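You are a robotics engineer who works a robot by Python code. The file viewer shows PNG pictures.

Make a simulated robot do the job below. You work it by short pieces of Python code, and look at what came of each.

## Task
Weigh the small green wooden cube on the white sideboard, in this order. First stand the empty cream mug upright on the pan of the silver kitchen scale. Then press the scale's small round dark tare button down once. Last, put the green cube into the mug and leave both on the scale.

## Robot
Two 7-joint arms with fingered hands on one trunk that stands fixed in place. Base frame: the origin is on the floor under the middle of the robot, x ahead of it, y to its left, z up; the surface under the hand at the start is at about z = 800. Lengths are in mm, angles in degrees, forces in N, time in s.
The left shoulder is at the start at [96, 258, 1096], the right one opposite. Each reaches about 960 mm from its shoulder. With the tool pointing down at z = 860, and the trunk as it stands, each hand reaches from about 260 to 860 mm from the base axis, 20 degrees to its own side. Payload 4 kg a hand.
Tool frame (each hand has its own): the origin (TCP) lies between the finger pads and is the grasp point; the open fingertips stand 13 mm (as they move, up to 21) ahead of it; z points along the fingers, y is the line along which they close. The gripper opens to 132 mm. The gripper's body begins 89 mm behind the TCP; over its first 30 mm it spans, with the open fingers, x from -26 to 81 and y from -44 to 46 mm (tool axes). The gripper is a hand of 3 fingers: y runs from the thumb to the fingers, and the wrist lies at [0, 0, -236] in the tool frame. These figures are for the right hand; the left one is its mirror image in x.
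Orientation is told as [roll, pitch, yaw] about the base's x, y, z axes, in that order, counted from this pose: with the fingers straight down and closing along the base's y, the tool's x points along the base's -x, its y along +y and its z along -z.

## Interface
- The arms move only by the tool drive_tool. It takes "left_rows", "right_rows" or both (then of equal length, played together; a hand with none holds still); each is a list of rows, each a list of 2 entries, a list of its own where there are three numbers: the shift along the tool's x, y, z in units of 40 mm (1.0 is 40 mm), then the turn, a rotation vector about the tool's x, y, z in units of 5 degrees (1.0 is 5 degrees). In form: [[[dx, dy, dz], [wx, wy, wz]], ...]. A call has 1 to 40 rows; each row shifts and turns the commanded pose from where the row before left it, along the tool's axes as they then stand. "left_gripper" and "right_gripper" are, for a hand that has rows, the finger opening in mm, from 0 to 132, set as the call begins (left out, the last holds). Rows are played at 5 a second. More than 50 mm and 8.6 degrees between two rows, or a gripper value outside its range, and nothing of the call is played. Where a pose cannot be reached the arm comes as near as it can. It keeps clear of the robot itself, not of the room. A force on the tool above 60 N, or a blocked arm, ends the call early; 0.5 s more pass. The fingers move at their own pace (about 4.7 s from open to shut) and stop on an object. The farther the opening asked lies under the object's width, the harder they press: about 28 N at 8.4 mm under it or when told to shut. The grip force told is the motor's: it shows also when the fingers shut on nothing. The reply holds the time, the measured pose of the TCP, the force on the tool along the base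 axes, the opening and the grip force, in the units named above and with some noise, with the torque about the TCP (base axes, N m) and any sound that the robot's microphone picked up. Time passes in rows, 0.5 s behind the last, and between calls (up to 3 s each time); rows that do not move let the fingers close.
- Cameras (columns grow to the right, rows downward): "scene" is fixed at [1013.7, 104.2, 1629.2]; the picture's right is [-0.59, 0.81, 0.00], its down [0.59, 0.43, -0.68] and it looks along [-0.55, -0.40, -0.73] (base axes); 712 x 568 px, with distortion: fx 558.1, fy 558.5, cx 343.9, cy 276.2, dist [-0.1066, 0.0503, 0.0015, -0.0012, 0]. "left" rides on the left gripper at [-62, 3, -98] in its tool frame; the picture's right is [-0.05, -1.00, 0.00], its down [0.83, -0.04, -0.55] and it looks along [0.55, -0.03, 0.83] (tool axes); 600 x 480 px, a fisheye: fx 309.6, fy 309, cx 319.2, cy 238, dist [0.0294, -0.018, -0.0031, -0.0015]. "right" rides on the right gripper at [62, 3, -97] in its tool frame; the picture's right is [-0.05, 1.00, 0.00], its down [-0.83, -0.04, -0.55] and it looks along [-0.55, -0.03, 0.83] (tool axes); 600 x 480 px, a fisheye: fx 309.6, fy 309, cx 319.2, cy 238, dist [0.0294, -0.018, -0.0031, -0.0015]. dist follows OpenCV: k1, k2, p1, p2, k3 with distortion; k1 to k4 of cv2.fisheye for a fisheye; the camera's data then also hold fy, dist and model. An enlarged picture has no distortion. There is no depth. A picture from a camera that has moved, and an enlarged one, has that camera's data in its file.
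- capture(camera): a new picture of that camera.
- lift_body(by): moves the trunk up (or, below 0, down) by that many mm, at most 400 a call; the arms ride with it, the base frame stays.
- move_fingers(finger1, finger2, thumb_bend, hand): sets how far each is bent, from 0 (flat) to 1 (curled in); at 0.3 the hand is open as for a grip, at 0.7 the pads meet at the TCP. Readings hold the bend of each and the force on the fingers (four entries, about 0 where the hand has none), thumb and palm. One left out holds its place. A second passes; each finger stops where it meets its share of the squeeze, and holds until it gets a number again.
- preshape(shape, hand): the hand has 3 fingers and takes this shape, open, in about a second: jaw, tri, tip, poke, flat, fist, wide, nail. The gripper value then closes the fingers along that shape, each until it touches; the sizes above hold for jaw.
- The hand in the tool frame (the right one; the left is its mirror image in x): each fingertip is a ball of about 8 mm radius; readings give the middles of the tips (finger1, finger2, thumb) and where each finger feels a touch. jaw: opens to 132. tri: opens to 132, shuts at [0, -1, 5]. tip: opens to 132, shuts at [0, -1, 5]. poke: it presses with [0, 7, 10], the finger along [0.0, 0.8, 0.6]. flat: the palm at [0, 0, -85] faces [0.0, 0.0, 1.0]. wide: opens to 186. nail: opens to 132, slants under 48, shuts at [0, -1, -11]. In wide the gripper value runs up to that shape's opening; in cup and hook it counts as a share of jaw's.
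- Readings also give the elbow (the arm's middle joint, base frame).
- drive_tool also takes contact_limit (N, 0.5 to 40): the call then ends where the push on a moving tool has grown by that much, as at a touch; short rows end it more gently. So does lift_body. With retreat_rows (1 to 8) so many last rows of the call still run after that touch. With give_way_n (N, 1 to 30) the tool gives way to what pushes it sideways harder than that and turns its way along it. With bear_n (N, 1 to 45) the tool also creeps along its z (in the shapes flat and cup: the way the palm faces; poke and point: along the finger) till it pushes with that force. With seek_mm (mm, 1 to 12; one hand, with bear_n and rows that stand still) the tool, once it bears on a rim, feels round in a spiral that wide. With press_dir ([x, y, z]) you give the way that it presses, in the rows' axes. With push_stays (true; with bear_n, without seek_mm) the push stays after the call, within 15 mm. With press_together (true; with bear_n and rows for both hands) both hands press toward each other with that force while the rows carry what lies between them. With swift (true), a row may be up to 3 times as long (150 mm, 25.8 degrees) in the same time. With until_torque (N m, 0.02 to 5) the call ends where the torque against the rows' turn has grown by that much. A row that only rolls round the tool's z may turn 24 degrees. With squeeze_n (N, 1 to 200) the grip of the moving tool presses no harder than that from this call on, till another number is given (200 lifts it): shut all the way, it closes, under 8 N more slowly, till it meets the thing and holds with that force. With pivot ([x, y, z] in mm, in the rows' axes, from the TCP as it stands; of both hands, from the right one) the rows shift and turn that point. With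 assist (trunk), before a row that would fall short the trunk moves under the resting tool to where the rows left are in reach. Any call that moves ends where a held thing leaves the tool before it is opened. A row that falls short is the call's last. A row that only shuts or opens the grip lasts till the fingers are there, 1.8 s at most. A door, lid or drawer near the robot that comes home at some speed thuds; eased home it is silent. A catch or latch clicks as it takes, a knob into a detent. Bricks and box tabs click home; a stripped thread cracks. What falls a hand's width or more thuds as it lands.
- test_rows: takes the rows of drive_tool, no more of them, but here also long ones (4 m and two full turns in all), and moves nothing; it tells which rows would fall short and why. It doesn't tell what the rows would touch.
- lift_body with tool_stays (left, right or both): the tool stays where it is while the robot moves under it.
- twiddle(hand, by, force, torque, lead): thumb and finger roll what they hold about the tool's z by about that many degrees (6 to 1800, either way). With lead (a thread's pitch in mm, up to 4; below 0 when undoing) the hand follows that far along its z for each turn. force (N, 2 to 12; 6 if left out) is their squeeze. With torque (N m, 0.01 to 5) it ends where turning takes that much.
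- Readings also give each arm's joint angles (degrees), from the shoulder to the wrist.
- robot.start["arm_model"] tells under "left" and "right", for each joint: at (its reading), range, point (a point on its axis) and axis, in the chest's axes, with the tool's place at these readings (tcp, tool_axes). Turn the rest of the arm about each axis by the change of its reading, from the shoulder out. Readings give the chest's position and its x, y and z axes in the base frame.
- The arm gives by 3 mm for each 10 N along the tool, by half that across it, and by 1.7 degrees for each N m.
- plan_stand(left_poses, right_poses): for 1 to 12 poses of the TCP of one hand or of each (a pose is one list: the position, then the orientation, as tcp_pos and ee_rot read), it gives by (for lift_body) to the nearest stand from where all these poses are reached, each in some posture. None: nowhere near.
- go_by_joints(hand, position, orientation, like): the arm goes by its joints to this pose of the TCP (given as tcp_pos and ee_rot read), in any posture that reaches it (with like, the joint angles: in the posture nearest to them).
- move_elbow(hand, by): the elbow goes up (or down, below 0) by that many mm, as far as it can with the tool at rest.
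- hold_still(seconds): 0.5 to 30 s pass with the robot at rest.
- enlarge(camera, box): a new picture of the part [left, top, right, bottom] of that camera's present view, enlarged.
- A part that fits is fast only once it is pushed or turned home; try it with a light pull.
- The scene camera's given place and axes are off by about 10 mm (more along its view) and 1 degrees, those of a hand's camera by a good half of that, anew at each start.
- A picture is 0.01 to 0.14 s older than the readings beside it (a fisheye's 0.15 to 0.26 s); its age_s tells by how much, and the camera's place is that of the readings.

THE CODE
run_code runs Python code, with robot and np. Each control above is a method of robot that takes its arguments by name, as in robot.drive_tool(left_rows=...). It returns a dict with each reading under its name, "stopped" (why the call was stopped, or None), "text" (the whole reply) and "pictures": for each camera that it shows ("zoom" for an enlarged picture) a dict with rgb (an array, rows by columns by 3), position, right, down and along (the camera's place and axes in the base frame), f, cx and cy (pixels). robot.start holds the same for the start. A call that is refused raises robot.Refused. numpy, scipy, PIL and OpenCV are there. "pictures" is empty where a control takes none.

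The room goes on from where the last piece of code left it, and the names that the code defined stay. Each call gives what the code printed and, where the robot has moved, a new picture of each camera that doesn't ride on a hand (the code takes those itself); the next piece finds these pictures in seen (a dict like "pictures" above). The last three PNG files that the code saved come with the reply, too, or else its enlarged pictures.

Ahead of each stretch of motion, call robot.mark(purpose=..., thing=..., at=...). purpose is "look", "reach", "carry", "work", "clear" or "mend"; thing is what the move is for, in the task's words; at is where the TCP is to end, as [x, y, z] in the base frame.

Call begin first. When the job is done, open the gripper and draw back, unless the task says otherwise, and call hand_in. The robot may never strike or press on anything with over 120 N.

Request:
begin()

```text
The code runs in /workdir/runs/start0.
time_s: 0.0
left_tcp_pos: [569.8, -39.8, 1095.9]
left_ee_rot: [0.1, 0.1, 0.0]
left_force: [0.2, -1.3, 0.4]
left_moment: [-0.03, 0.03, 0.0]
left_gripper_width: 131.9
left_finger_force: 0.0
left_shape: jaw
left_bend: [0.3, 0.3, 0.3]
left_finger forces: [0.0, 0.0, 0.0, 0.1, 0.1, 0.0]
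left_fingertips: [[-11.9, 73.7, 5.0], [12.1, 74.0, 5.8], [-0.1, -75.1, 4.0]]
left_joint angles: [115.7, 9.1, -66.4, 87.5, 100.3, -115.3, 172.9]
left_elbow: [426.2, 284.3, 1172.7]
right_tcp_pos: [445.9, -510.0, 1183.1]
right_ee_rot: [0.0, -0.1, 0.0]
right_force: [0.7, 0.0, -0.1]
right_moment: [0.03, 0.07, 0.01]
right_gripper_width: 131.8
right_finger_force: 0.1
right_shape: jaw
right_bend: [0.3, 0.3, 0.3]
right_finger forces: [0.0, 0.0, 0.0, 0.0, 0.1, 0.1]
right_fingertips: [[12.5, 74.3, 5.3], [-11.4, 74.3, 5.1], [0.6, -75.4, 4.4]]
right_joint angles: [25.9, 124.9, 4.6, 84.7, -55.8, 107.4, 88.2]
right_elbow: [88.5, -534.8, 1293.2]
trunk travel left (down, up): [-141.0, 320.0]
chest position: [61.1, -2.0, 1105.2]
chest axes: [[0.9648, 0.0003, -0.2631], [0.0002, 1.0, 0.002], [0.2631, -0.002, 0.9648]]
at 0 s; pictures: scene
```

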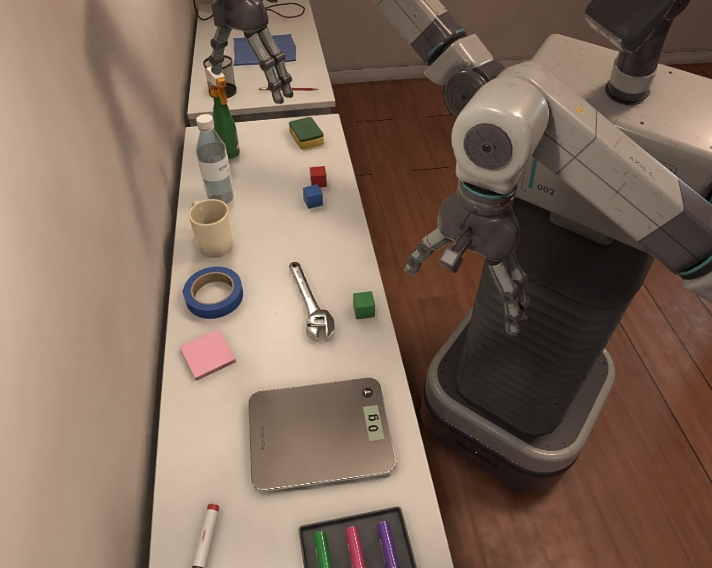

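```python
import cv2, json
from PIL import Image
s=robot.start
print(s.keys())
for k,v in s['pictures']['scene'].items():
    if k!='rgb': print(k,v)
print(s['arm_model'])
P={}
for c in ['scene','left','right']:
    r=robot.capture(camera=c)
    P[c]=r['pictures'][c]
    Image.fromarray(P[c]['rgb']).save(f'{c}0.png')
    print({k:v for k,v in P[c].items() if k!='rgb'})
```

```text
dict_keys(['stopped', 'text', 'time_s', 'left_tcp_pos', 'left_ee_rot', 'left_force', 'left_moment', 'left_gripper_width', 'left_finger_force', 'left_shape', 'left_bend', 'left_finger forces', 'left_fingertips', 'left_joint angles', 'left_elbow', 'right_tcp_pos', 'right_ee_rot', 'right_force', 'right_moment', 'right_gripper_width', 'right_finger_force', 'right_shape', 'right_bend', 'right_finger forces', 'right_fingertips', 'right_joint angles', 'right_elbow', 'trunk travel left (down, up)', 'chest position', 'chest axes', 'pictures', 'arm_model'])
position [1013.7  104.2 1629.2]
right [-0.5859  0.8104  0.    ]
down [ 0.5912  0.4274 -0.684 ]
along [-0.5543 -0.4007 -0.7295]
f 558.1
cx 343.9
cy 276.2
fy 558.5
dist [-0.1066  0.0503  0.0015 -0.0012  0.    ]
model radial
age_s 0.124
{'left': {'at': [115.74, 9.05, -66.41, 87.46, 100.34, -115.26, 172.94], 'range': [[-66.0, 170.0], [-23.0, 147.0], [-147.0, 147.0], [2.0, 144.0], [-164.0, 164.0], [-115.0, 115.0], [-172.0, 172.0]], 'point': [[35.0, 186.9, -0.4], [35.0, 260.4, -0.6], [125.4, 276.5, 43.5], [335.0, 285.5, 159.8], [362.2, 184.9, 225.6], [422.7, -34.0, 355.1], [437.4, -34.2, 302.1]], 'axis': [[-0.0005, -1.0, 0.002], [-0.4384, 0.002, 0.8988], [-0.8877, -0.1577, -0.4326], [0.4581, -0.397, -0.7953], [0.007, 0.8963, -0.4434], [-0.9567, -0.1231, -0.2639], [-0.2663, 0.0028, 0.9639]], 'slides': [False, False, False, False, False, False, False], 'tcp':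 [485.7, -34.7, 127.3], 'tool_axes': [[-0.9639, -0.0002, -0.2663], [0.0006, 1.0, -0.0028], [0.2663, -0.0028, -0.9639]]}, 'right': {'at': [25.86, 124.9, 4.58, 84.71, -55.83, 107.41, 88.25], 'range': [[-66.0, 170.0], [-23.0, 147.0], [-147.0, 147.0], [2.0, 144.0], [-164.0, 164.0], [-115.0, 115.0], [-172.0, 172.0]], 'point': [[34.8, -182.4, 0.3], [34.7, -255.9, 0.5], [9.0, -339.4, 53.0], [-23.7, -532.6, 191.2], [65.9, -562.0, 270.6], [280.5, -504.3, 408.4], [295.2, -504.5, 355.4]], 'axis': [[-0.0005, -1.0, 0.002], [-0.8979, -0.0004, -0.4402], [-0.2523, -0.819, 0.5154], [-0.4312, 0.5719, 0.6978], [0.8393, -0.0294, 0.5428], [0.0317, 0.9995, 0.0053], [0.2667, -0.0034, -0.9638]], 'slides': [False, False, False, False, False, False, False], 'tcp': [343.6, -505.1, 180.6], 'tool_axes': [[-0.9638, 0.0013, -0.2667], [0.0022, 1.0, -0.0029], [0.2667, -0.0034, -0.9638]]}}
{'position': array([1013.7,  104.2, 1629.2]), 'right': array([-0.5859,  0.8104,  0.    ]), 'down': array([ 0.5912,  0.4274, -0.684 ]), 'along': array([-0.5543, -0.4007, -0.7295]), 'f': 558.1, 'cx': 343.9, 'cy': 276.2, 'fy': 558.5, 'dist': array([-0.1066,  0.0503,  0.0015, -0.0012,  0.    ]), 'model': 'radial', 'age_s': 0.124}
{'position': array([ 631.1,  -36.4, 1192.1]), 'right': array([ 0.0538, -0.9986, -0.0014]), 'down': array([-0.8293, -0.0454,  0.5569]), 'along': array([-0.5562, -0.0288, -0.8305]), 'f': 309.6, 'cx': 319.2, 'cy': 238.0, 'fy': 309.0, 'dist': array([ 0.0294, -0.018 , -0.0031, -0.0015]), 'model': 'fisheye', 'age_s': 0.186}
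{'position': array([ 383.2, -507.7, 1279.8]), 'right': array([5.460e-02, 9.985e-01, 5.000e-04]), 'down': array([ 0.831 , -0.0457,  0.5545]), 'along': array([ 0.5537, -0.0299, -0.8322]), 'f': 309.6, 'cx': 319.2, 'cy': 238.0, 'fy': 309.0, 'dist': array([ 0.0294, -0.018 , -0.0031, -0.0015]), 'model': 'fisheye', 'age_s': 0.219}
at 0 s; pictures: scene0.png, left0.png, right0.png
```

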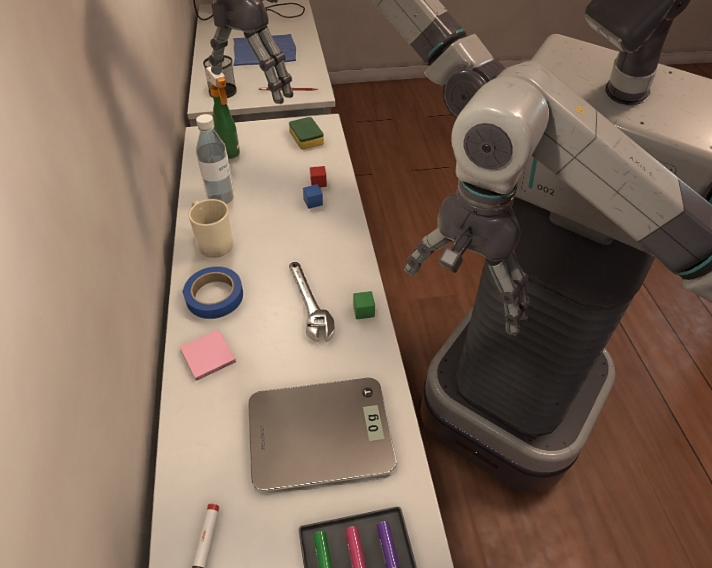

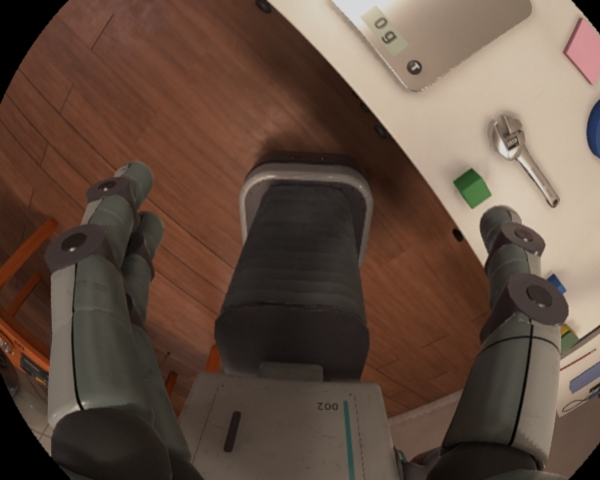

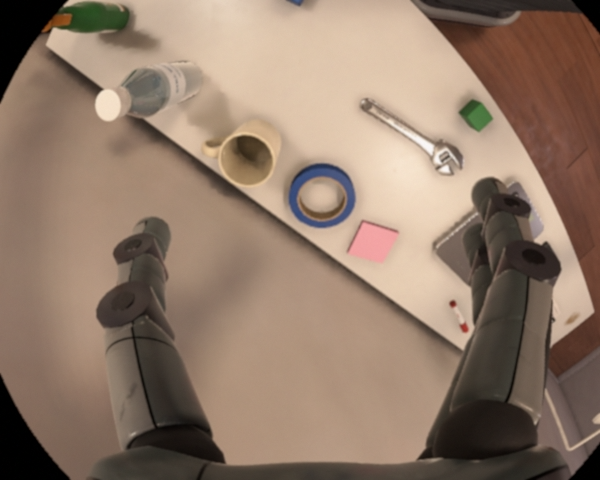

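```python
def ray(p,u,v):
    K=np.array([[p['f'],0,p['cx']],[0,p.get('fy',p['f']),p['cy']],[0,0,1]],float)
    pt=np.array([[[u,v]]],float)
    m=p.get('model')
    if m=='fisheye':
        x,y=cv2.fisheye.undistortPoints(pt,K,np.array(p['dist'],float).reshape(4,1))[0,0]
    elif m=='radial':
        x,y=cv2.undistortPoints(pt,K,np.array(p['dist'],float))[0,0]
    else:
        x=(u-p['cx'])/p['f']; y=(v-p['cy'])/p.get('fy',p['f'])
    d=x*np.array(p['right'])+y*np.array(p['down'])+np.array(p['along'])
    return np.array(p['position'],float), d/np.linalg.norm(d)
def onz(p,u,v,z):
    o,d=ray(p,u,v); return o+d*(z-o[2])/d[2]
def tri(*obs):
    A=np.zeros((3,3));b=np.zeros(3);R=[]
    for p,u,v in obs:
        o,d=ray(p,u,v);M=np.eye(3)-np.outer(d,d);A+=M;b+=M@o;R.append((o,M))
    x=np.linalg.solve(A,b)
    return x,[round(float(np.linalg.norm(M@(x-o))),1) for o,M in R]
def proj(p,X):
    X=np.atleast_2d(np.array(X,float))-np.array(p['position'])
    c=np.stack([X@np.array(p['right']),X@np.array(p['down']),X@np.array(p['along'])],1)
    K=np.array([[p['f'],0,p['cx']],[0,p.get('fy',p['f']),p['cy']],[0,0,1]],float)
    m=p.get('model')
    if m=='fisheye':
        return cv2.fisheye.projectPoints(c.reshape(-1,1,3),np.zeros(3),np.zeros(3),K,np.array(p['dist'],float).reshape(4,1))[0].reshape(-1,2)
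    d=np.array(p['dist'],float) if m=='radial' else np.zeros(5)
    return cv2.projectPoints(c.reshape(-1,1,3),np.zeros(3),np.zeros(3),K,d)[0].reshape(-1,2)
Z={}
def zoom(cam,box,name):
    r=robot.enlarge(camera=cam,box=box)
    p=r['pictures']['zoom'];Z[name]=p
    Image.fromarray(p['rgb']).save(name+'.png')
    return p
p=zoom('scene',[160,175,270,285],'s_mug')
print({k:v for k,v in p.items() if k!='rgb'},p['rgb'].shape)
zoom('right',[190,100,300,210],'r_mug')
zoom('scene',[235,355,415,515],'s_scale');
```

```text
{'position': array([1013.7,  104.2, 1629.2]), 'right': array([-0.5859,  0.8104,  0.    ]), 'down': array([ 0.5912,  0.4274, -0.684 ]), 'along': array([-0.5543, -0.4007, -0.7295]), 'f': 2857.8, 'cx': 1022.6, 'cy': 525.8, 'age_s': 0.124} (571, 712, 3)
at 0 s; pictures: s_mug.png, r_mug.png, s_scale.png
```

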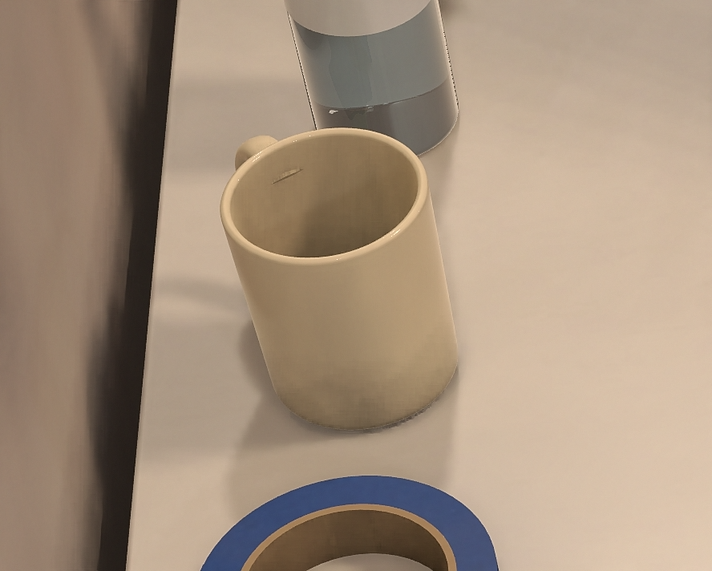

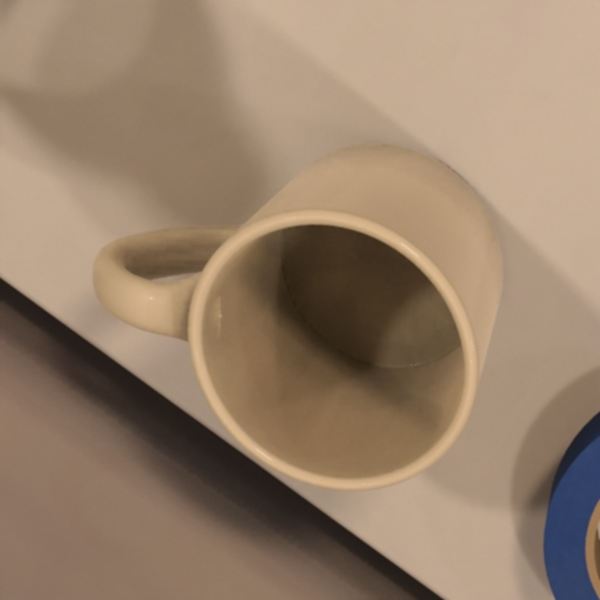

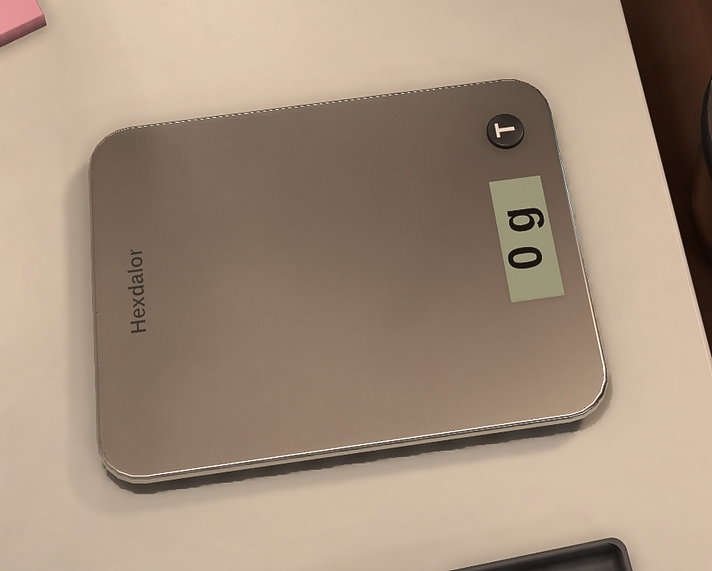

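```python
zoom('scene',[280,245,400,355],'s_cube')
zoom('left',[440,100,570,220],'l_cube')
zoom('right',[350,70,510,200],'r_cube');
```

```text
at 0 s; pictures: s_cube.png, l_cube.png, r_cube.png
```

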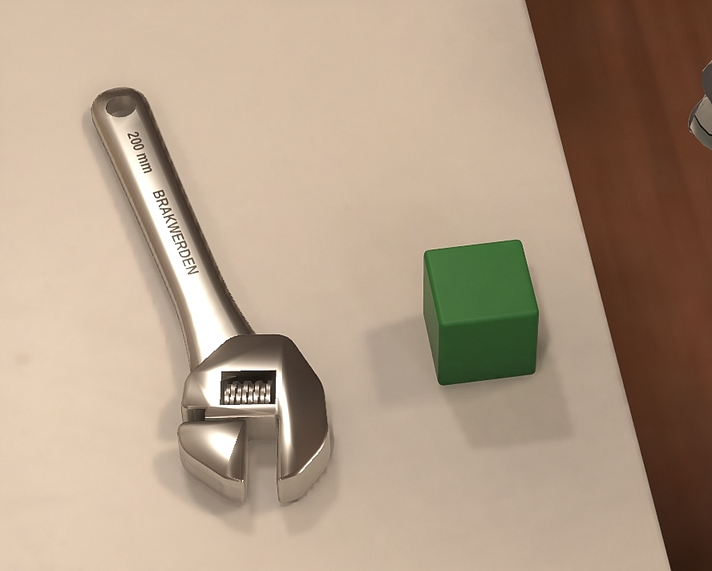

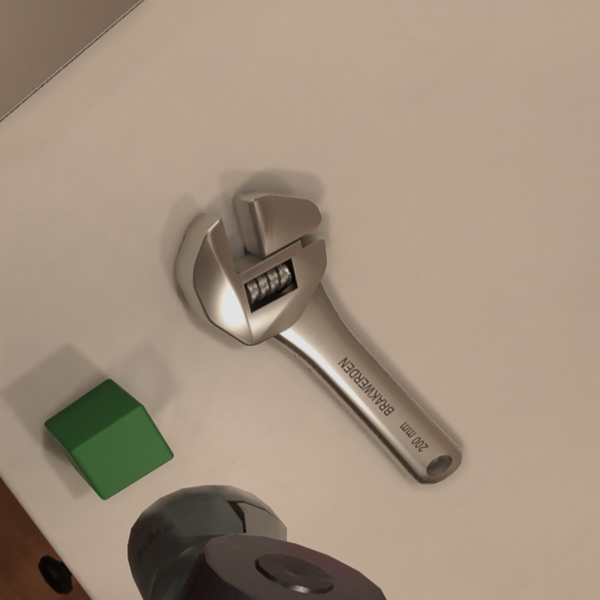

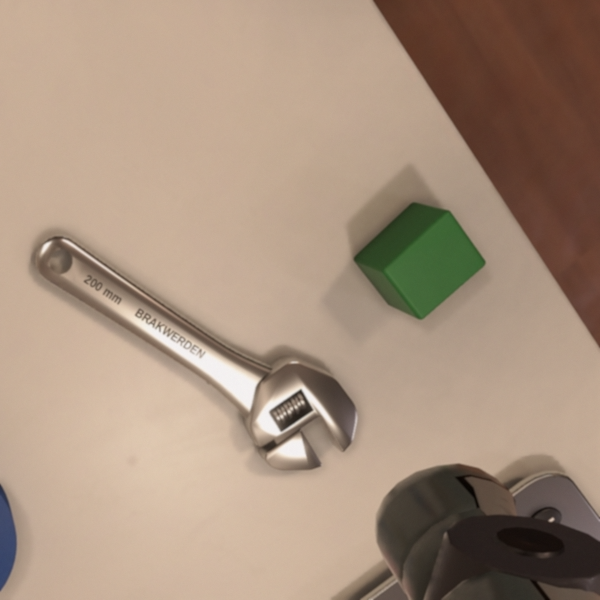

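```python
zoom('left',[330,0,540,150],'l_scale')
zoom('right',[410,160,570,300],'r_scale')
zoom('scene',[160,50,360,230],'s_bot');
```

```text
at 0 s; pictures: l_scale.png, r_scale.png, s_bot.png
```

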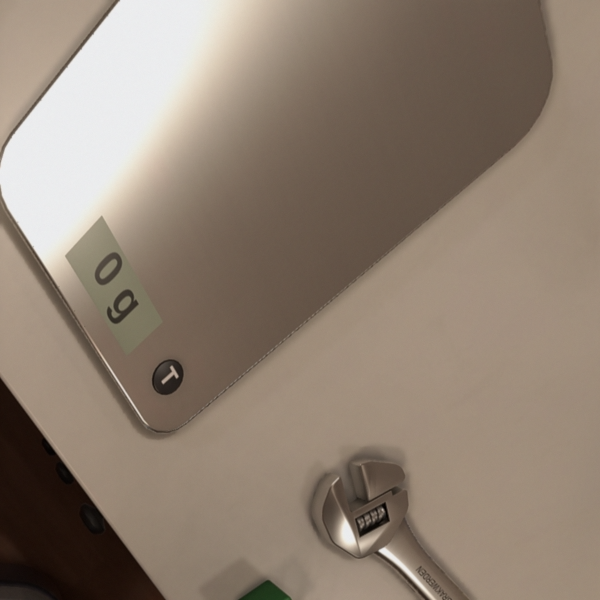

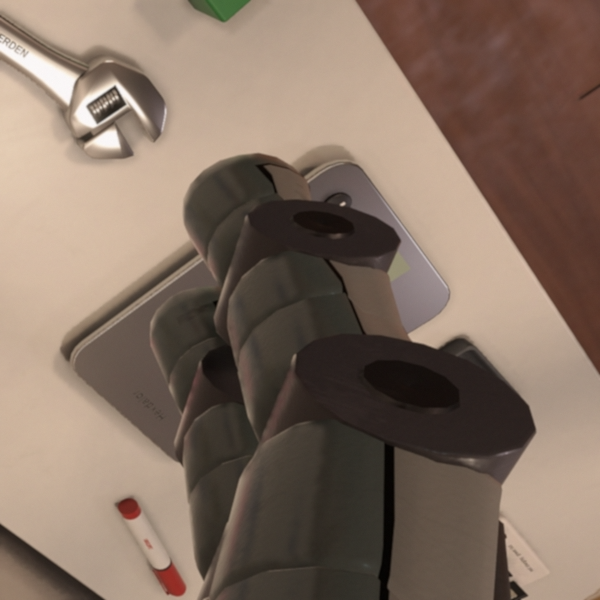

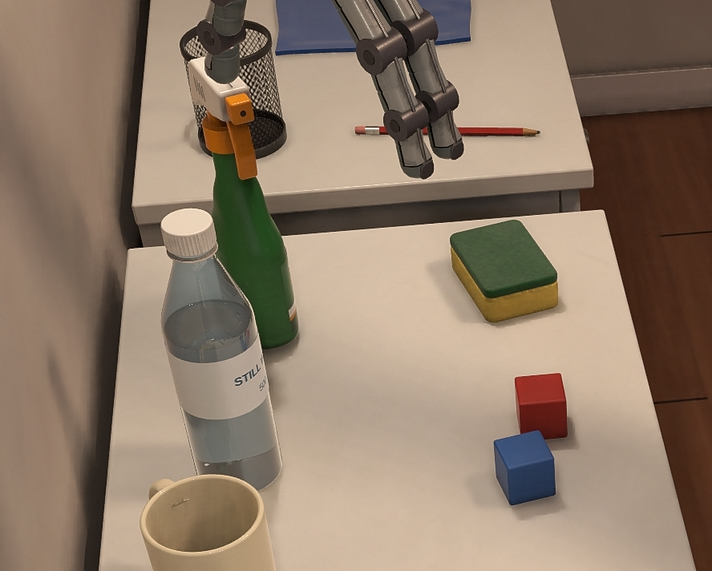

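```python
np.set_printoptions(precision=1,suppress=True)
S,L,Rr=Z['s_cube'],Z['l_cube'],Z['r_cube']
print('hole',tri((S,121,105),(L,439,466),(Rr,58,261)), tri((L,439,466),(Rr,58,261)))
print('worm',tri((S,248,391),(L,269,284),(Rr,289,410)), tri((L,269,284),(Rr,289,410)))
for z in [830]:
  for p,pts in [(S,[(424,251),(522,239),(539,312),(440,324)]),(L,[(174,456),(104,499),(72,450),(143,405)]),(Rr,[(385,268),(448,210),(486,262),(421,319)])]:
    print([onz(p,*q,z) for q in pts])
for a,b,c in zip([(424,251),(522,239),(539,312),(440,324)],[(174,456),(104,499),(72,450),(143,405)],[(385,268),(448,210),(486,262),(421,319)]):
    print(tri((S,*a),(L,*b),(Rr,*c)),tri((L,*b),(Rr,*c)))
print('cube bottom',tri((S,442,385),(L,109,379)),tri((S,535,372),(L,44,424)))
print('button',tri((Z['s_scale'],505,130),(Z['l_scale'],168,376)),tri((Z['s_scale'],505,130),(Z['l_scale'],168,376),(Z['r_scale'],338,203)))
print('mug rim',tri((Z['s_mug'],324,195),(Z['r_mug'],333,350)))
print('bottle cap',tri((Z['s_bot'],187,222),(P['right'],108,105)))
```

```text
hole (array([ 458.1, -434.9,  825.2]), [18.6, 15.9, 6.9]) (array([ 465.7, -440.6,  809.3]), [3.2, 3.2])
worm (array([ 539.7, -308.7,  825.2]), [17.5, 15.5, 7.1]) (array([ 548.7, -311.3,  809.8]), [3.7, 3.7])
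[array([ 432.6, -294. ,  830. ]), array([ 406.5, -268.1,  830. ]), array([ 432.2, -243.4,  830. ]), array([ 457.8, -269.2,  830. ])]
[array([ 475.4, -290.2,  830. ]), array([ 450.7, -264.8,  830. ]), array([ 475.8, -240.2,  830. ]), array([ 499.9, -265.5,  830. ])]
[array([ 470.9, -285.2,  830. ]), array([ 447.2, -262.1,  830. ]), array([ 470.9, -237.5,  830. ]), array([ 495.7, -261.5,  830. ])]
(array([ 466. , -285.8,  845.5]), [18.5, 14.9, 6.7]) (array([ 473.3, -287.6,  831.8]), [3.1, 3.1])
(array([ 441.7, -261.7,  844.3]), [20.0, 14.5, 8.2]) (array([ 449. , -263.6,  830.6]), [2.1, 2.1])
(array([ 465.8, -237.7,  844. ]), [19.5, 14.9, 7.7]) (array([ 473.3, -239. ,  830. ]), [2.8, 2.8])
(array([ 490.1, -262. ,  845.1]), [18.4, 14.6, 7.3]) (array([ 497.8, -263.5,  831.2]), [2.8, 2.8])
cube bottom (array([ 529.6, -215.3,  896.3]), [7.5, 7.5]) (array([ 516.9, -188.4,  910.9]), [6.8, 6.8])
button (array([ 628.3, -128.1,  891.8]), [2.0, 2.0]) (array([ 612.8, -149.9,  828.6]), [15.9, 15.6, 8.4])
mug rim (array([ 496.8, -599.4,  927.1]), [3.2, 3.2])
bottle cap (array([ 393.4, -680.7, 1054.4]), [0.1, 0.1])
at 0 s; pictures: none, as the robot has not moved
```

```python
zoom('scene',[160,255,280,385],'s_tape')
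zoom('right',[280,150,410,275],'r_tape')
zoom('scene',[395,190,555,345],'s_lhand');
```

```text
at 0 s; pictures: s_tape.png, r_tape.png, s_lhand.png
```

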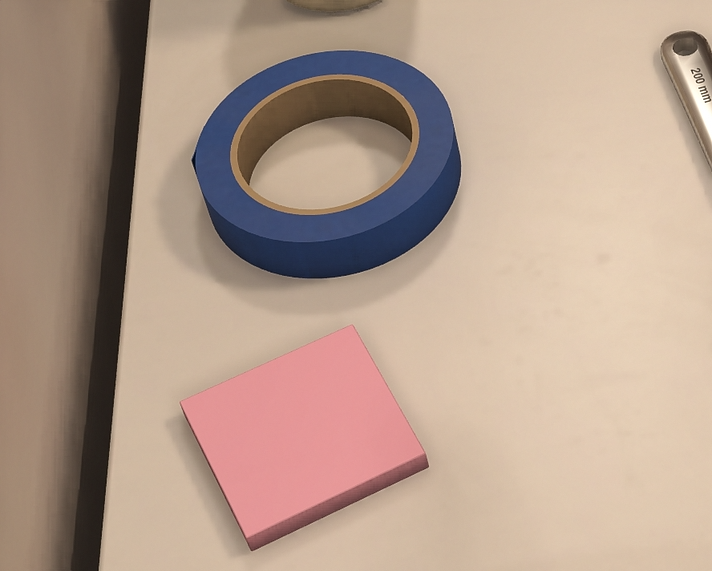

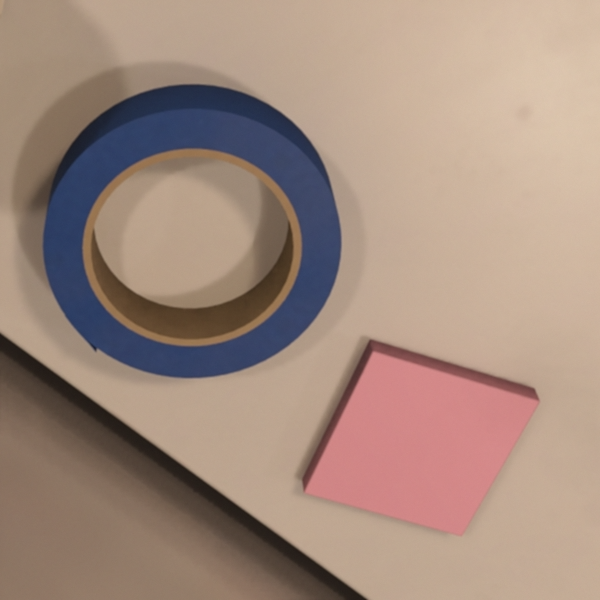

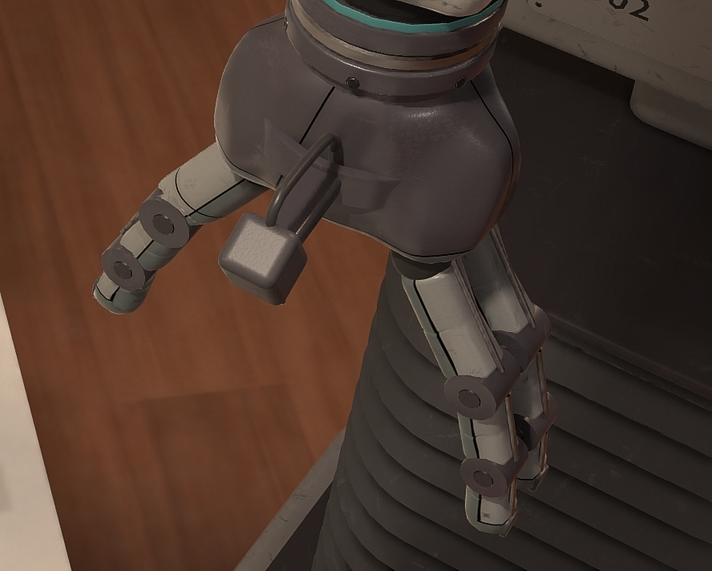

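```python
zoom('right',[30,0,300,220],'r_bot')
zoom('left',[510,0,600,110],'l_note')
zoom('scene',[150,440,330,568],'s_marker');
```

```text
at 0 s; pictures: r_bot.png, l_note.png, s_marker.png
```

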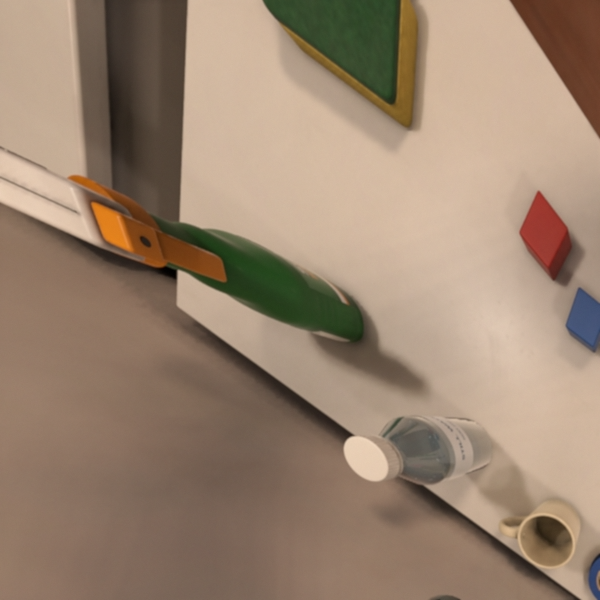

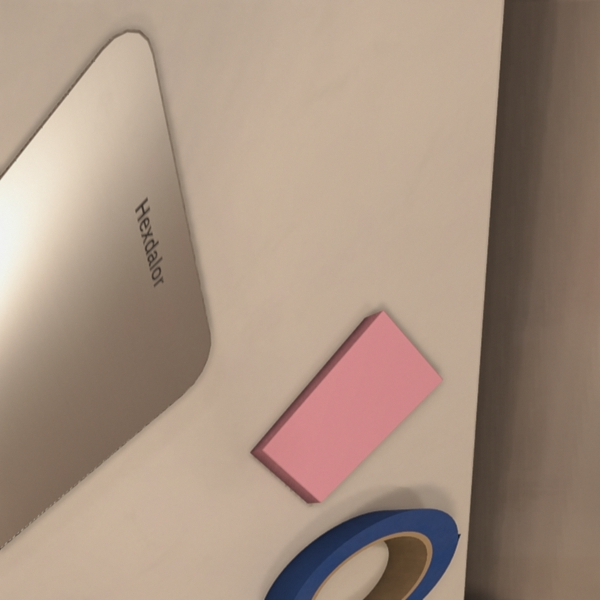

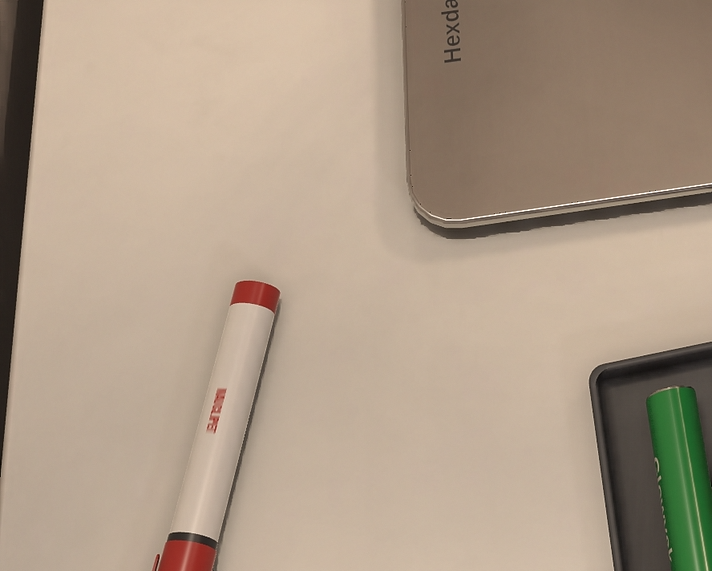

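```python
from scipy.spatial.transform import Rotation as Rot
from scipy.optimize import least_squares
def camR(p): 
    M=np.stack([p['right'],p['down'],p['along']],1).astype(float)
    U,_,Vt=np.linalg.svd(M); return U@Vt
def corr(p,e):
    q=dict(p); R=camR(p)
    q['position']=np.array(p['position'])+R@e[:3]
    R2=R@Rot.from_rotvec(np.radians(e[3:6])).as_matrix()
    q['right'],q['down'],q['along']=R2[:,0],R2[:,1],R2[:,2]
    return q
OBS={
'hole':[('s_cube',121,105),('l_cube',439,466),('r_cube',58,261)],
'worm':[('s_cube',248,391),('l_cube',269,284),('r_cube',289,410)],
'c1':[('s_cube',424,251),('l_cube',174,456),('r_cube',385,268)],
'c2':[('s_cube',522,239),('l_cube',104,499),('r_cube',448,210)],
'c3':[('s_cube',539,312),('l_cube',72,450),('r_cube',486,262)],
'c4':[('s_cube',440,324),('l_cube',143,405),('r_cube',421,319)],
'c4b':[('s_cube',442,385),('l_cube',109,379)],
'c3b':[('s_cube',535,372),('l_cube',44,424)],
'button':[('s_scale',505,129),('l_scale',169,377)],
'd1':[('s_scale',489,182),('l_scale',162,322)],
'd2':[('s_scale',540,176),('l_scale',127,354)],
'd3':[('s_scale',564,296),('l_scale',65,255),('r_scale',411,269)],
'd4':[('s_scale',511,303),('l_scale',103,216)],
'nA':[('s_tape',352,324),('r_tape',373,349),('l_note',321,502)],
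'nB':[('s_tape',426,454),('r_tape',539,401),('l_note',262,452)],
'nC':[('s_tape',248,538),('r_tape',462,536),('l_note',383,310)],
'nD':[('s_tape',180,403),('r_tape',305,491),('l_note',443,379)],
'tape':[('s_tape',325,144),('r_tape',192,247)],
'tab':[('s_tape',192,160),('r_tape',96,351),('l_note',460,535)],
'spot':[('s_tape',603,258),('r_tape',523,113)],
'H':[('s_scale',138,331),('l_note',141,203)],
'r':[('s_scale',136,250),('l_note',160,285)],
'marker':[('s_marker',217,410),('r_scale',148,544)],
'rim':[('s_mug',324,195),('r_mug',333,350)],
'cap':[('s_bot',187,222),('r_bot',366,458)],
'corner':[('s_bot',127,249),('r_bot',177,305)],
}
FIX=[('s_lhand',115,293,[569.9,-114.9,1091.9]),('s_lhand',490,512,[581.7,33.9,1090.9]),
     ('s_bot',417,163,[457.9,-436,1178]),('s_bot',448,145,[433.9,-436,1178]),('s_bot',223,72,[445.9,-585,1179])]
CI={'s':0,'l':1,'r':2}
def BA(verbose=True):
    global E,PT
    names=list(OBS)
    X0=np.array([tri(*[(Z[n],u,v) for n,u,v in OBS[k]])[0] for k in names])
    def res(x,show=False):
        E=x[:18].reshape(3,6);X=x[18:].reshape(-1,3);r=[]
        C={n:corr(Z[n],E[CI[n[0]]]) for n in Z}
        for k,Xk in zip(names,X):
            rr=[]
            for n,u,v in OBS[k]:
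                d=(proj(C[n],Xk)[0]-[u,v]); rr+=list(d); r+=list(d/2.0)
            if show: print(k,Xk,np.array(rr))
        for n,u,v,Xk in FIX:
            d=(proj(C[n],Xk)[0]-[u,v]); r+=list(d/6)
            if show: print(n,d)
        r+=list(E[0]/[10,10,15,1,1,1])+list(E[1]/[4,4,6,.6,.6,.6])+list(E[2]/[4,4,6,.6,.6,.6])
        return np.array(r)
    o=least_squares(res,np.r_[np.zeros(18),X0.ravel()],loss='soft_l1',f_scale=2)
    E=o.x[:18].reshape(3,6);PT=dict(zip(names,o.x[18:].reshape(-1,3)))
    res(o.x,verbose); print(np.round(E,2).tolist())
BA()
def C(n): return corr(Z[n],E[CI[n[0]]])
```

```text
hole [ 462.2 -435.5  807.4] [-0.8 -0.2  0.3 -1.   1.1 -1.5]
worm [ 545.8 -305.5  812.1] [-0.3 -0.1 -0.  -0.2  0.4 -0.5]
c1 [ 471.  -281.8  834.2] [ 1.5 -0.2 -0.   0.4 -1.4  1.4]
c2 [ 446.3 -257.4  833.8] [-1.4  0.7 -0.1  0.7  0.9 -0.6]
c3 [ 470.8 -233.   834.1] [-0.9  0.5 -0.8  1.6  0.   0.6]
c4 [ 495.5 -257.6  834.4] [ 0.3 -0.1  0.1 -0.1 -0.2  0.1]
c4b [ 495.1 -257.1  799.7] [-0.3 -0.5 -0.6 -0.4]
c3b [ 469.1 -234.2  797.5] [-0.  -0.1 -0.1 -0.1]
button [ 620.3 -144.3  821. ] [0.2 0.1 0.3 0. ]
d1 [ 646. -135.  818.] [0.6 0.4 0.9 0.1]
d2 [ 630.2 -117.6  819.5] [0.1 0.  0.1 0. ]
d3 [672.2 -75.9 817.8] [ 0.1  0.1  0.3  0.   0.1 -0. ]
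d4 [688.6 -93.2 817.2] [-0.2 -0.1 -0.3  0. ]
nA [ 669.9 -442.6  810.3] [ 0.5  0.1 -0.5  0.9 -0.3  0.6]
nB [ 698.4 -372.4  810.1] [-0.4 -0.6  0.5 -1.3 -0.1 -1.8]
nC [ 768.5 -400.4  811. ] [-0.5  0.   0.4 -0.4  0.1  0.2]
nD [ 740.4 -470.6  810.7] [ 0.1 -0.  -0.4  1.2 -0.6  0.4]
tape [ 612.5 -513.7  824. ] [ 1.   0.2 -0.6  0.6]
tab [ 654.4 -553.4  825.8] [ 0.  -0.4  0.1 -0.6  0.1 -1.2]
spot [ 575.8 -387.3  800.2] [-0.5  0.   0.3 -0.3]
H [ 797.4 -216.2  819.8] [0.7 0.8 1.3 0.5]
r [ 769. -244.  819.] [-0.1 -0.1 -0.2 -0.1]
marker [ 944.8 -196.2  817.5] [-0.  -0.   0.1 -0.1]
rim [ 510.3 -612.   893.8] [ 1.   0.3 -0.5  0.5]
cap [ 391.7 -717.9 1011.1] [-0.6 -0.3  0.6 -0.6]
corner [  233.5 -1020.9   795.5] [-0. -0.  0. -0.]
s_lhand [ 6.3 -0.9]
s_lhand [-1.3 -1. ]
s_bot [-1.5  1.7]
s_bot [-1.2 -0.5]
s_bot [-0.7 -2.5]
[[7.61, 9.49, -4.22, -0.91, -1.13, -0.13], [1.0, 2.83, 3.37, -0.32, -0.66, -0.21], [0.23, 1.81, -8.3, -0.15, 0.09, 0.18]]
at 0 s; pictures: none, as the robot has not moved
```

```python
def circ(P2):
    P2=np.array(P2)[:,:2];A=np.c_[2*P2,np.ones(len(P2))];c=np.linalg.lstsq(A,(P2**2).sum(1),rcond=None)[0]
    r=np.sqrt(c[2]+c[0]**2+c[1]**2);return c[:2],r,np.linalg.norm(P2-c[:2],axis=1)-r
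zr=894
print('outer r',circ([onz(C('r_mug'),*q,zr) for q in [(188,330),(315,209),(478,370),(352,490)]]))
print('inner r',circ([onz(C('r_mug'),*q,zr-2) for q in [(202,330),(315,224),(465,370),(352,479)]]))
print('outer s',circ([onz(C('s_mug'),*q,zr) for q in [(220,208),(338,128),(429,183),(310,264)]]))
print('inner s',circ([onz(C('s_mug'),*q,zr-1) for q in [(230,208),(338,135),(419,183),(310,257)]]))
print('handle',onz(C('r_mug'),94,280,865), onz(C('r_mug'),150,305,882))
print('base s',[onz(C('s_mug'),*q,801) for q in [(273,390),(355,431),(458,365)]])
print('back edge',[onz(C('s_tape'),*q,799) for q in [(150,0),(98,571)]],[onz(C('r_mug'),*q,799) for q in [(0,278),(444,600)]])
print('front edge',[onz(C('s_cube'),*q,799) for q in [(526,0),(670,571)]])
print('scale',[onz(C('s_scale'),*q,818) for q in [(87,133),(541,75),(613,411),(101,480)]])
print('bottle',[onz(C('s_mug'),*q,803) for q in [(458,110),(420,155)]])
zoom('right',[60,190,260,480],'r_thumb');zoom('right',[400,160,600,480],'r_fing');zoom('scene',[190,0,330,115],'s_rhand');
```

```text
outer r (array([ 512.2, -611.9]), np.float64(40.09984907293203), array([-0.,  0., -0.,  0.]))
inner r (array([ 513.1, -612.4]), np.float64(36.59768190534998), array([-0.1,  0.1, -0.1,  0.1]))
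outer s (array([ 510.1, -612.3]), np.float64(40.03407584033293), array([ 0.1, -0.1,  0.1, -0.1]))
inner s (array([ 509.5, -613.2]), np.float64(36.1011955157026), array([ 0.3, -0.3,  0.3, -0.3]))
handle [ 495.1 -684.9  865. ] [ 498.3 -664.   882. ]
base s [array([ 543.4, -633.7,  801. ]), array([ 540.2, -589.4,  801. ]), array([ 488.2, -582.4,  801. ])]
back edge [array([ 584.9, -668.8,  799. ]), array([ 810.2, -444.4,  799. ])] [array([ 510.6, -743.9,  799. ]), array([ 641.1, -613.4,  799. ])]
front edge [array([ 314.4, -345.4,  799. ]), array([ 513.8, -147.4,  799. ])]
scale [array([ 737.8, -303.9,  818. ]), array([ 584.2, -148.5,  818. ]), array([703.3, -29.9, 818. ]), array([ 854.6, -185.5,  818. ])]
bottle [array([ 371.3, -696.1,  803. ]), array([ 403.7, -687.9,  803. ])]
at 0 s; pictures: r_thumb.png, r_fing.png, s_rhand.png
```

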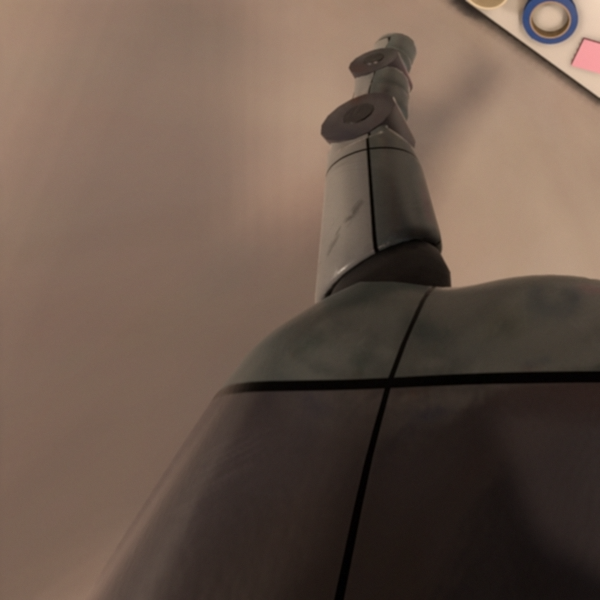

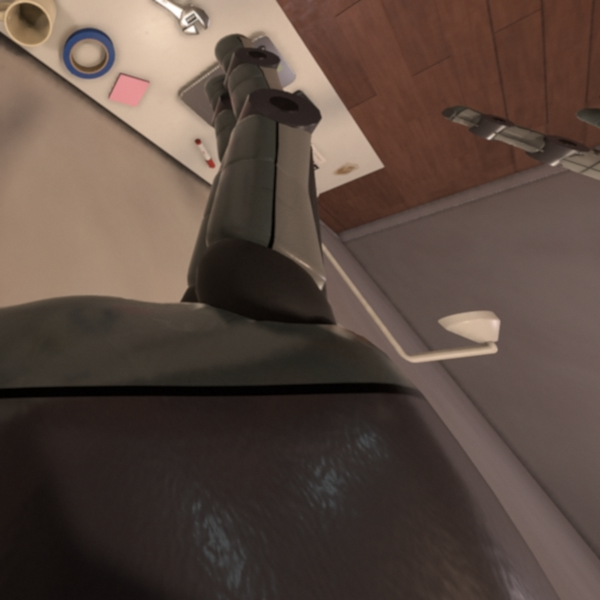

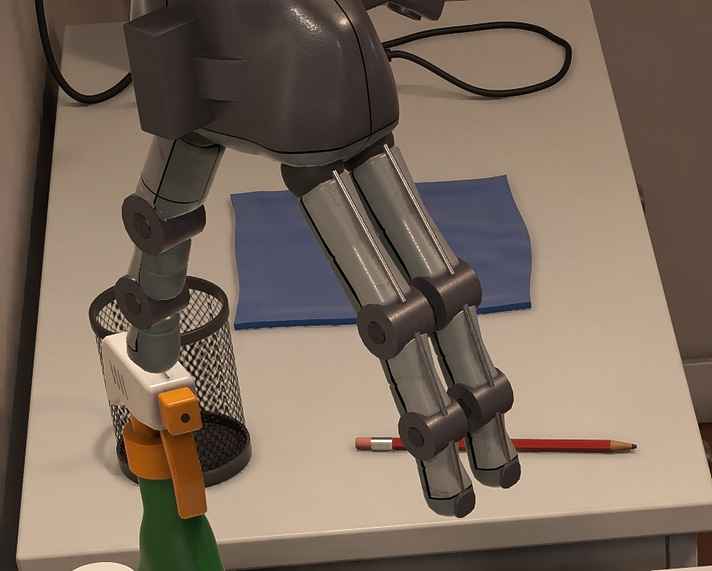

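```python
from scipy.spatial.transform import Slerp
from scipy.interpolate import BSpline
R0=np.diag([-1.,1,-1])
def RR(rpy): return Rot.from_euler('xyz',rpy,degrees=True).as_matrix()@R0
CMD={h:(np.array(s[h+'_tcp_pos'],float),RR(s[h+'_ee_rot'])) for h in ['left','right']}
def poses(start,pts,rpy,n,rot_span=(0,1),ease=True):
    p0,Ra=start
    cp=np.array([p0]+[np.array(q,float) for q in pts]);k=min(2,len(cp)-1)
    t=np.r_[np.zeros(k),np.linspace(0,1,len(cp)-k+1),np.ones(k)]
    D=BSpline(t,cp,k)(np.linspace(0,1,400));L=np.r_[0,np.cumsum(np.linalg.norm(np.diff(D,axis=0),axis=1))]
    Rb=Ra if rpy is None else RR(rpy)
    sl=Slerp([0,1],Rot.from_matrix([Ra,Rb]));out=[]
    for i in range(1,n+1):
        u=i/n;a=(1-np.cos(np.pi*u))/2 if ease else u
        p=np.array([np.interp(a*L[-1],L,D[:,j]) for j in range(3)])
        v=np.clip((u-rot_span[0])/(rot_span[1]-rot_span[0]),0,1);b=(1-np.cos(np.pi*v))/2 if ease else v
        out.append((p,sl(b).as_matrix()))
    return out
def torows(start,ps):
    p,R=start;rows=[]
    for q,Q in ps:
        rows.append([(R.T@(q-p)/40).tolist(),(np.degrees(Rot.from_matrix(R.T@Q).as_rotvec())/5).tolist()]);p,R=q,Q
    return rows
def show(r,h):
    print('t',r['time_s'],'stopped',r['stopped'])
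    for k in ['tcp_pos','ee_rot','force','moment','gripper_width','finger_force','finger forces','fingertips','joint angles','elbow']:
        print(' ',h,k,r.get(h+'_'+k))
    for k in r:
        if k not in s and k!='pictures': print('  +',k,r[k])
a=poses(CMD['right'],[[511,-612,1060],[511,-612,960]],[0,0,-65],13)
b=poses(a[-1],[[511,-612,866]],None,4)
c=poses(b[-1],[[511,-612,950],[730,-177,950],[730,-177,886]],[0,0,-45],22)
r=robot.test_rows(right_rows=torows(CMD['right'],a+b+c));print(r['text'])
a2=poses(CMD['right'],[[511,-612,950]],[0,0,-65],3)
a2+=poses(a2[-1],[[730,-177,950]],[0,0,-45],4)
a2+=poses(a2[-1],[[471,-257,950],[471,-257,832]],[0,0,-45],6)
a2+=poses(a2[-1],[[471,-257,980],[730,-177,980],[730,-177,920]],[0,0,-45],6)
r=robot.test_rows(right_rows=torows(CMD['right'],a2));print(r['text'])
for yaw in [-30,0,30,45]:
    l=poses(CMD['left'],[[620,-144,950],[620,-144,834]],[0,0,yaw],14)
    r=robot.test_rows(left_rows=torows(CMD['left'],l));print(yaw,r['text'])
```

```text
right hand would fall short: row 35, 36, 37 (row 35: joint 1, 2 at its end (1 is at the shoulder); short by 25.0 mm and 1.0 degrees; another posture of the arm reaches the last pose; with assist the robot looks for a place from which the rows are in reach)
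right fingertips at the last pose, as now bent (base frame): [[773.0, -116.0, 883.0], [790.0, -133.0, 882.0], [676.0, -229.0, 884.0]]
right hand would fall short: row 7, 8, 18, 19 (row 7: joint 1, 2 at its end (1 is at the shoulder); short by 49.0 mm and 2.0 degrees; another posture of the arm reaches the last pose; with assist the robot looks for a place from which the rows are in reach)
right fingertips at the last pose, as now bent (base frame): [[773.0, -116.0, 917.0], [790.0, -133.0, 917.0], [676.0, -229.0, 918.0]]
-30 every row is in reach
left fingertips at the last pose, as now bent (base frame): [[666.0, -84.0, 831.0], [645.0, -72.0, 831.0], [581.0, -207.0, 832.0]]
0 every row is in reach
left fingertips at the last pose, as now bent (base frame): [[630.0, -68.0, 831.0], [606.0, -68.0, 831.0], [618.0, -217.0, 832.0]]
30 left hand would fall short: row 9, 10, 11, 12, 13 (row 9: the arm would meet the robot's body; short by 8.0 mm and 1.0 degrees; another posture of the arm reaches the last pose; with assist the robot looks for a place from which the rows are in reach)
left fingertips at the last pose, as now bent (base frame): [[592.0, -72.0, 831.0], [571.0, -84.0, 831.0], [656.0, -207.0, 832.0]]
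45 left hand would fall short: row 8, 9, 10, 11, 12, 13, 14 (row 8: the arm would meet the robot's body; short by 19.0 mm and 3.0 degrees; another posture of the arm reaches the last pose; with assist the robot looks for a place from which the rows are in reach)
left fingertips at the last pose, as now bent (base frame): [[575.0, -82.0, 831.0], [558.0, -99.0, 831.0], [671.0, -195.0, 832.0]]
at 0 s; pictures: scene
```

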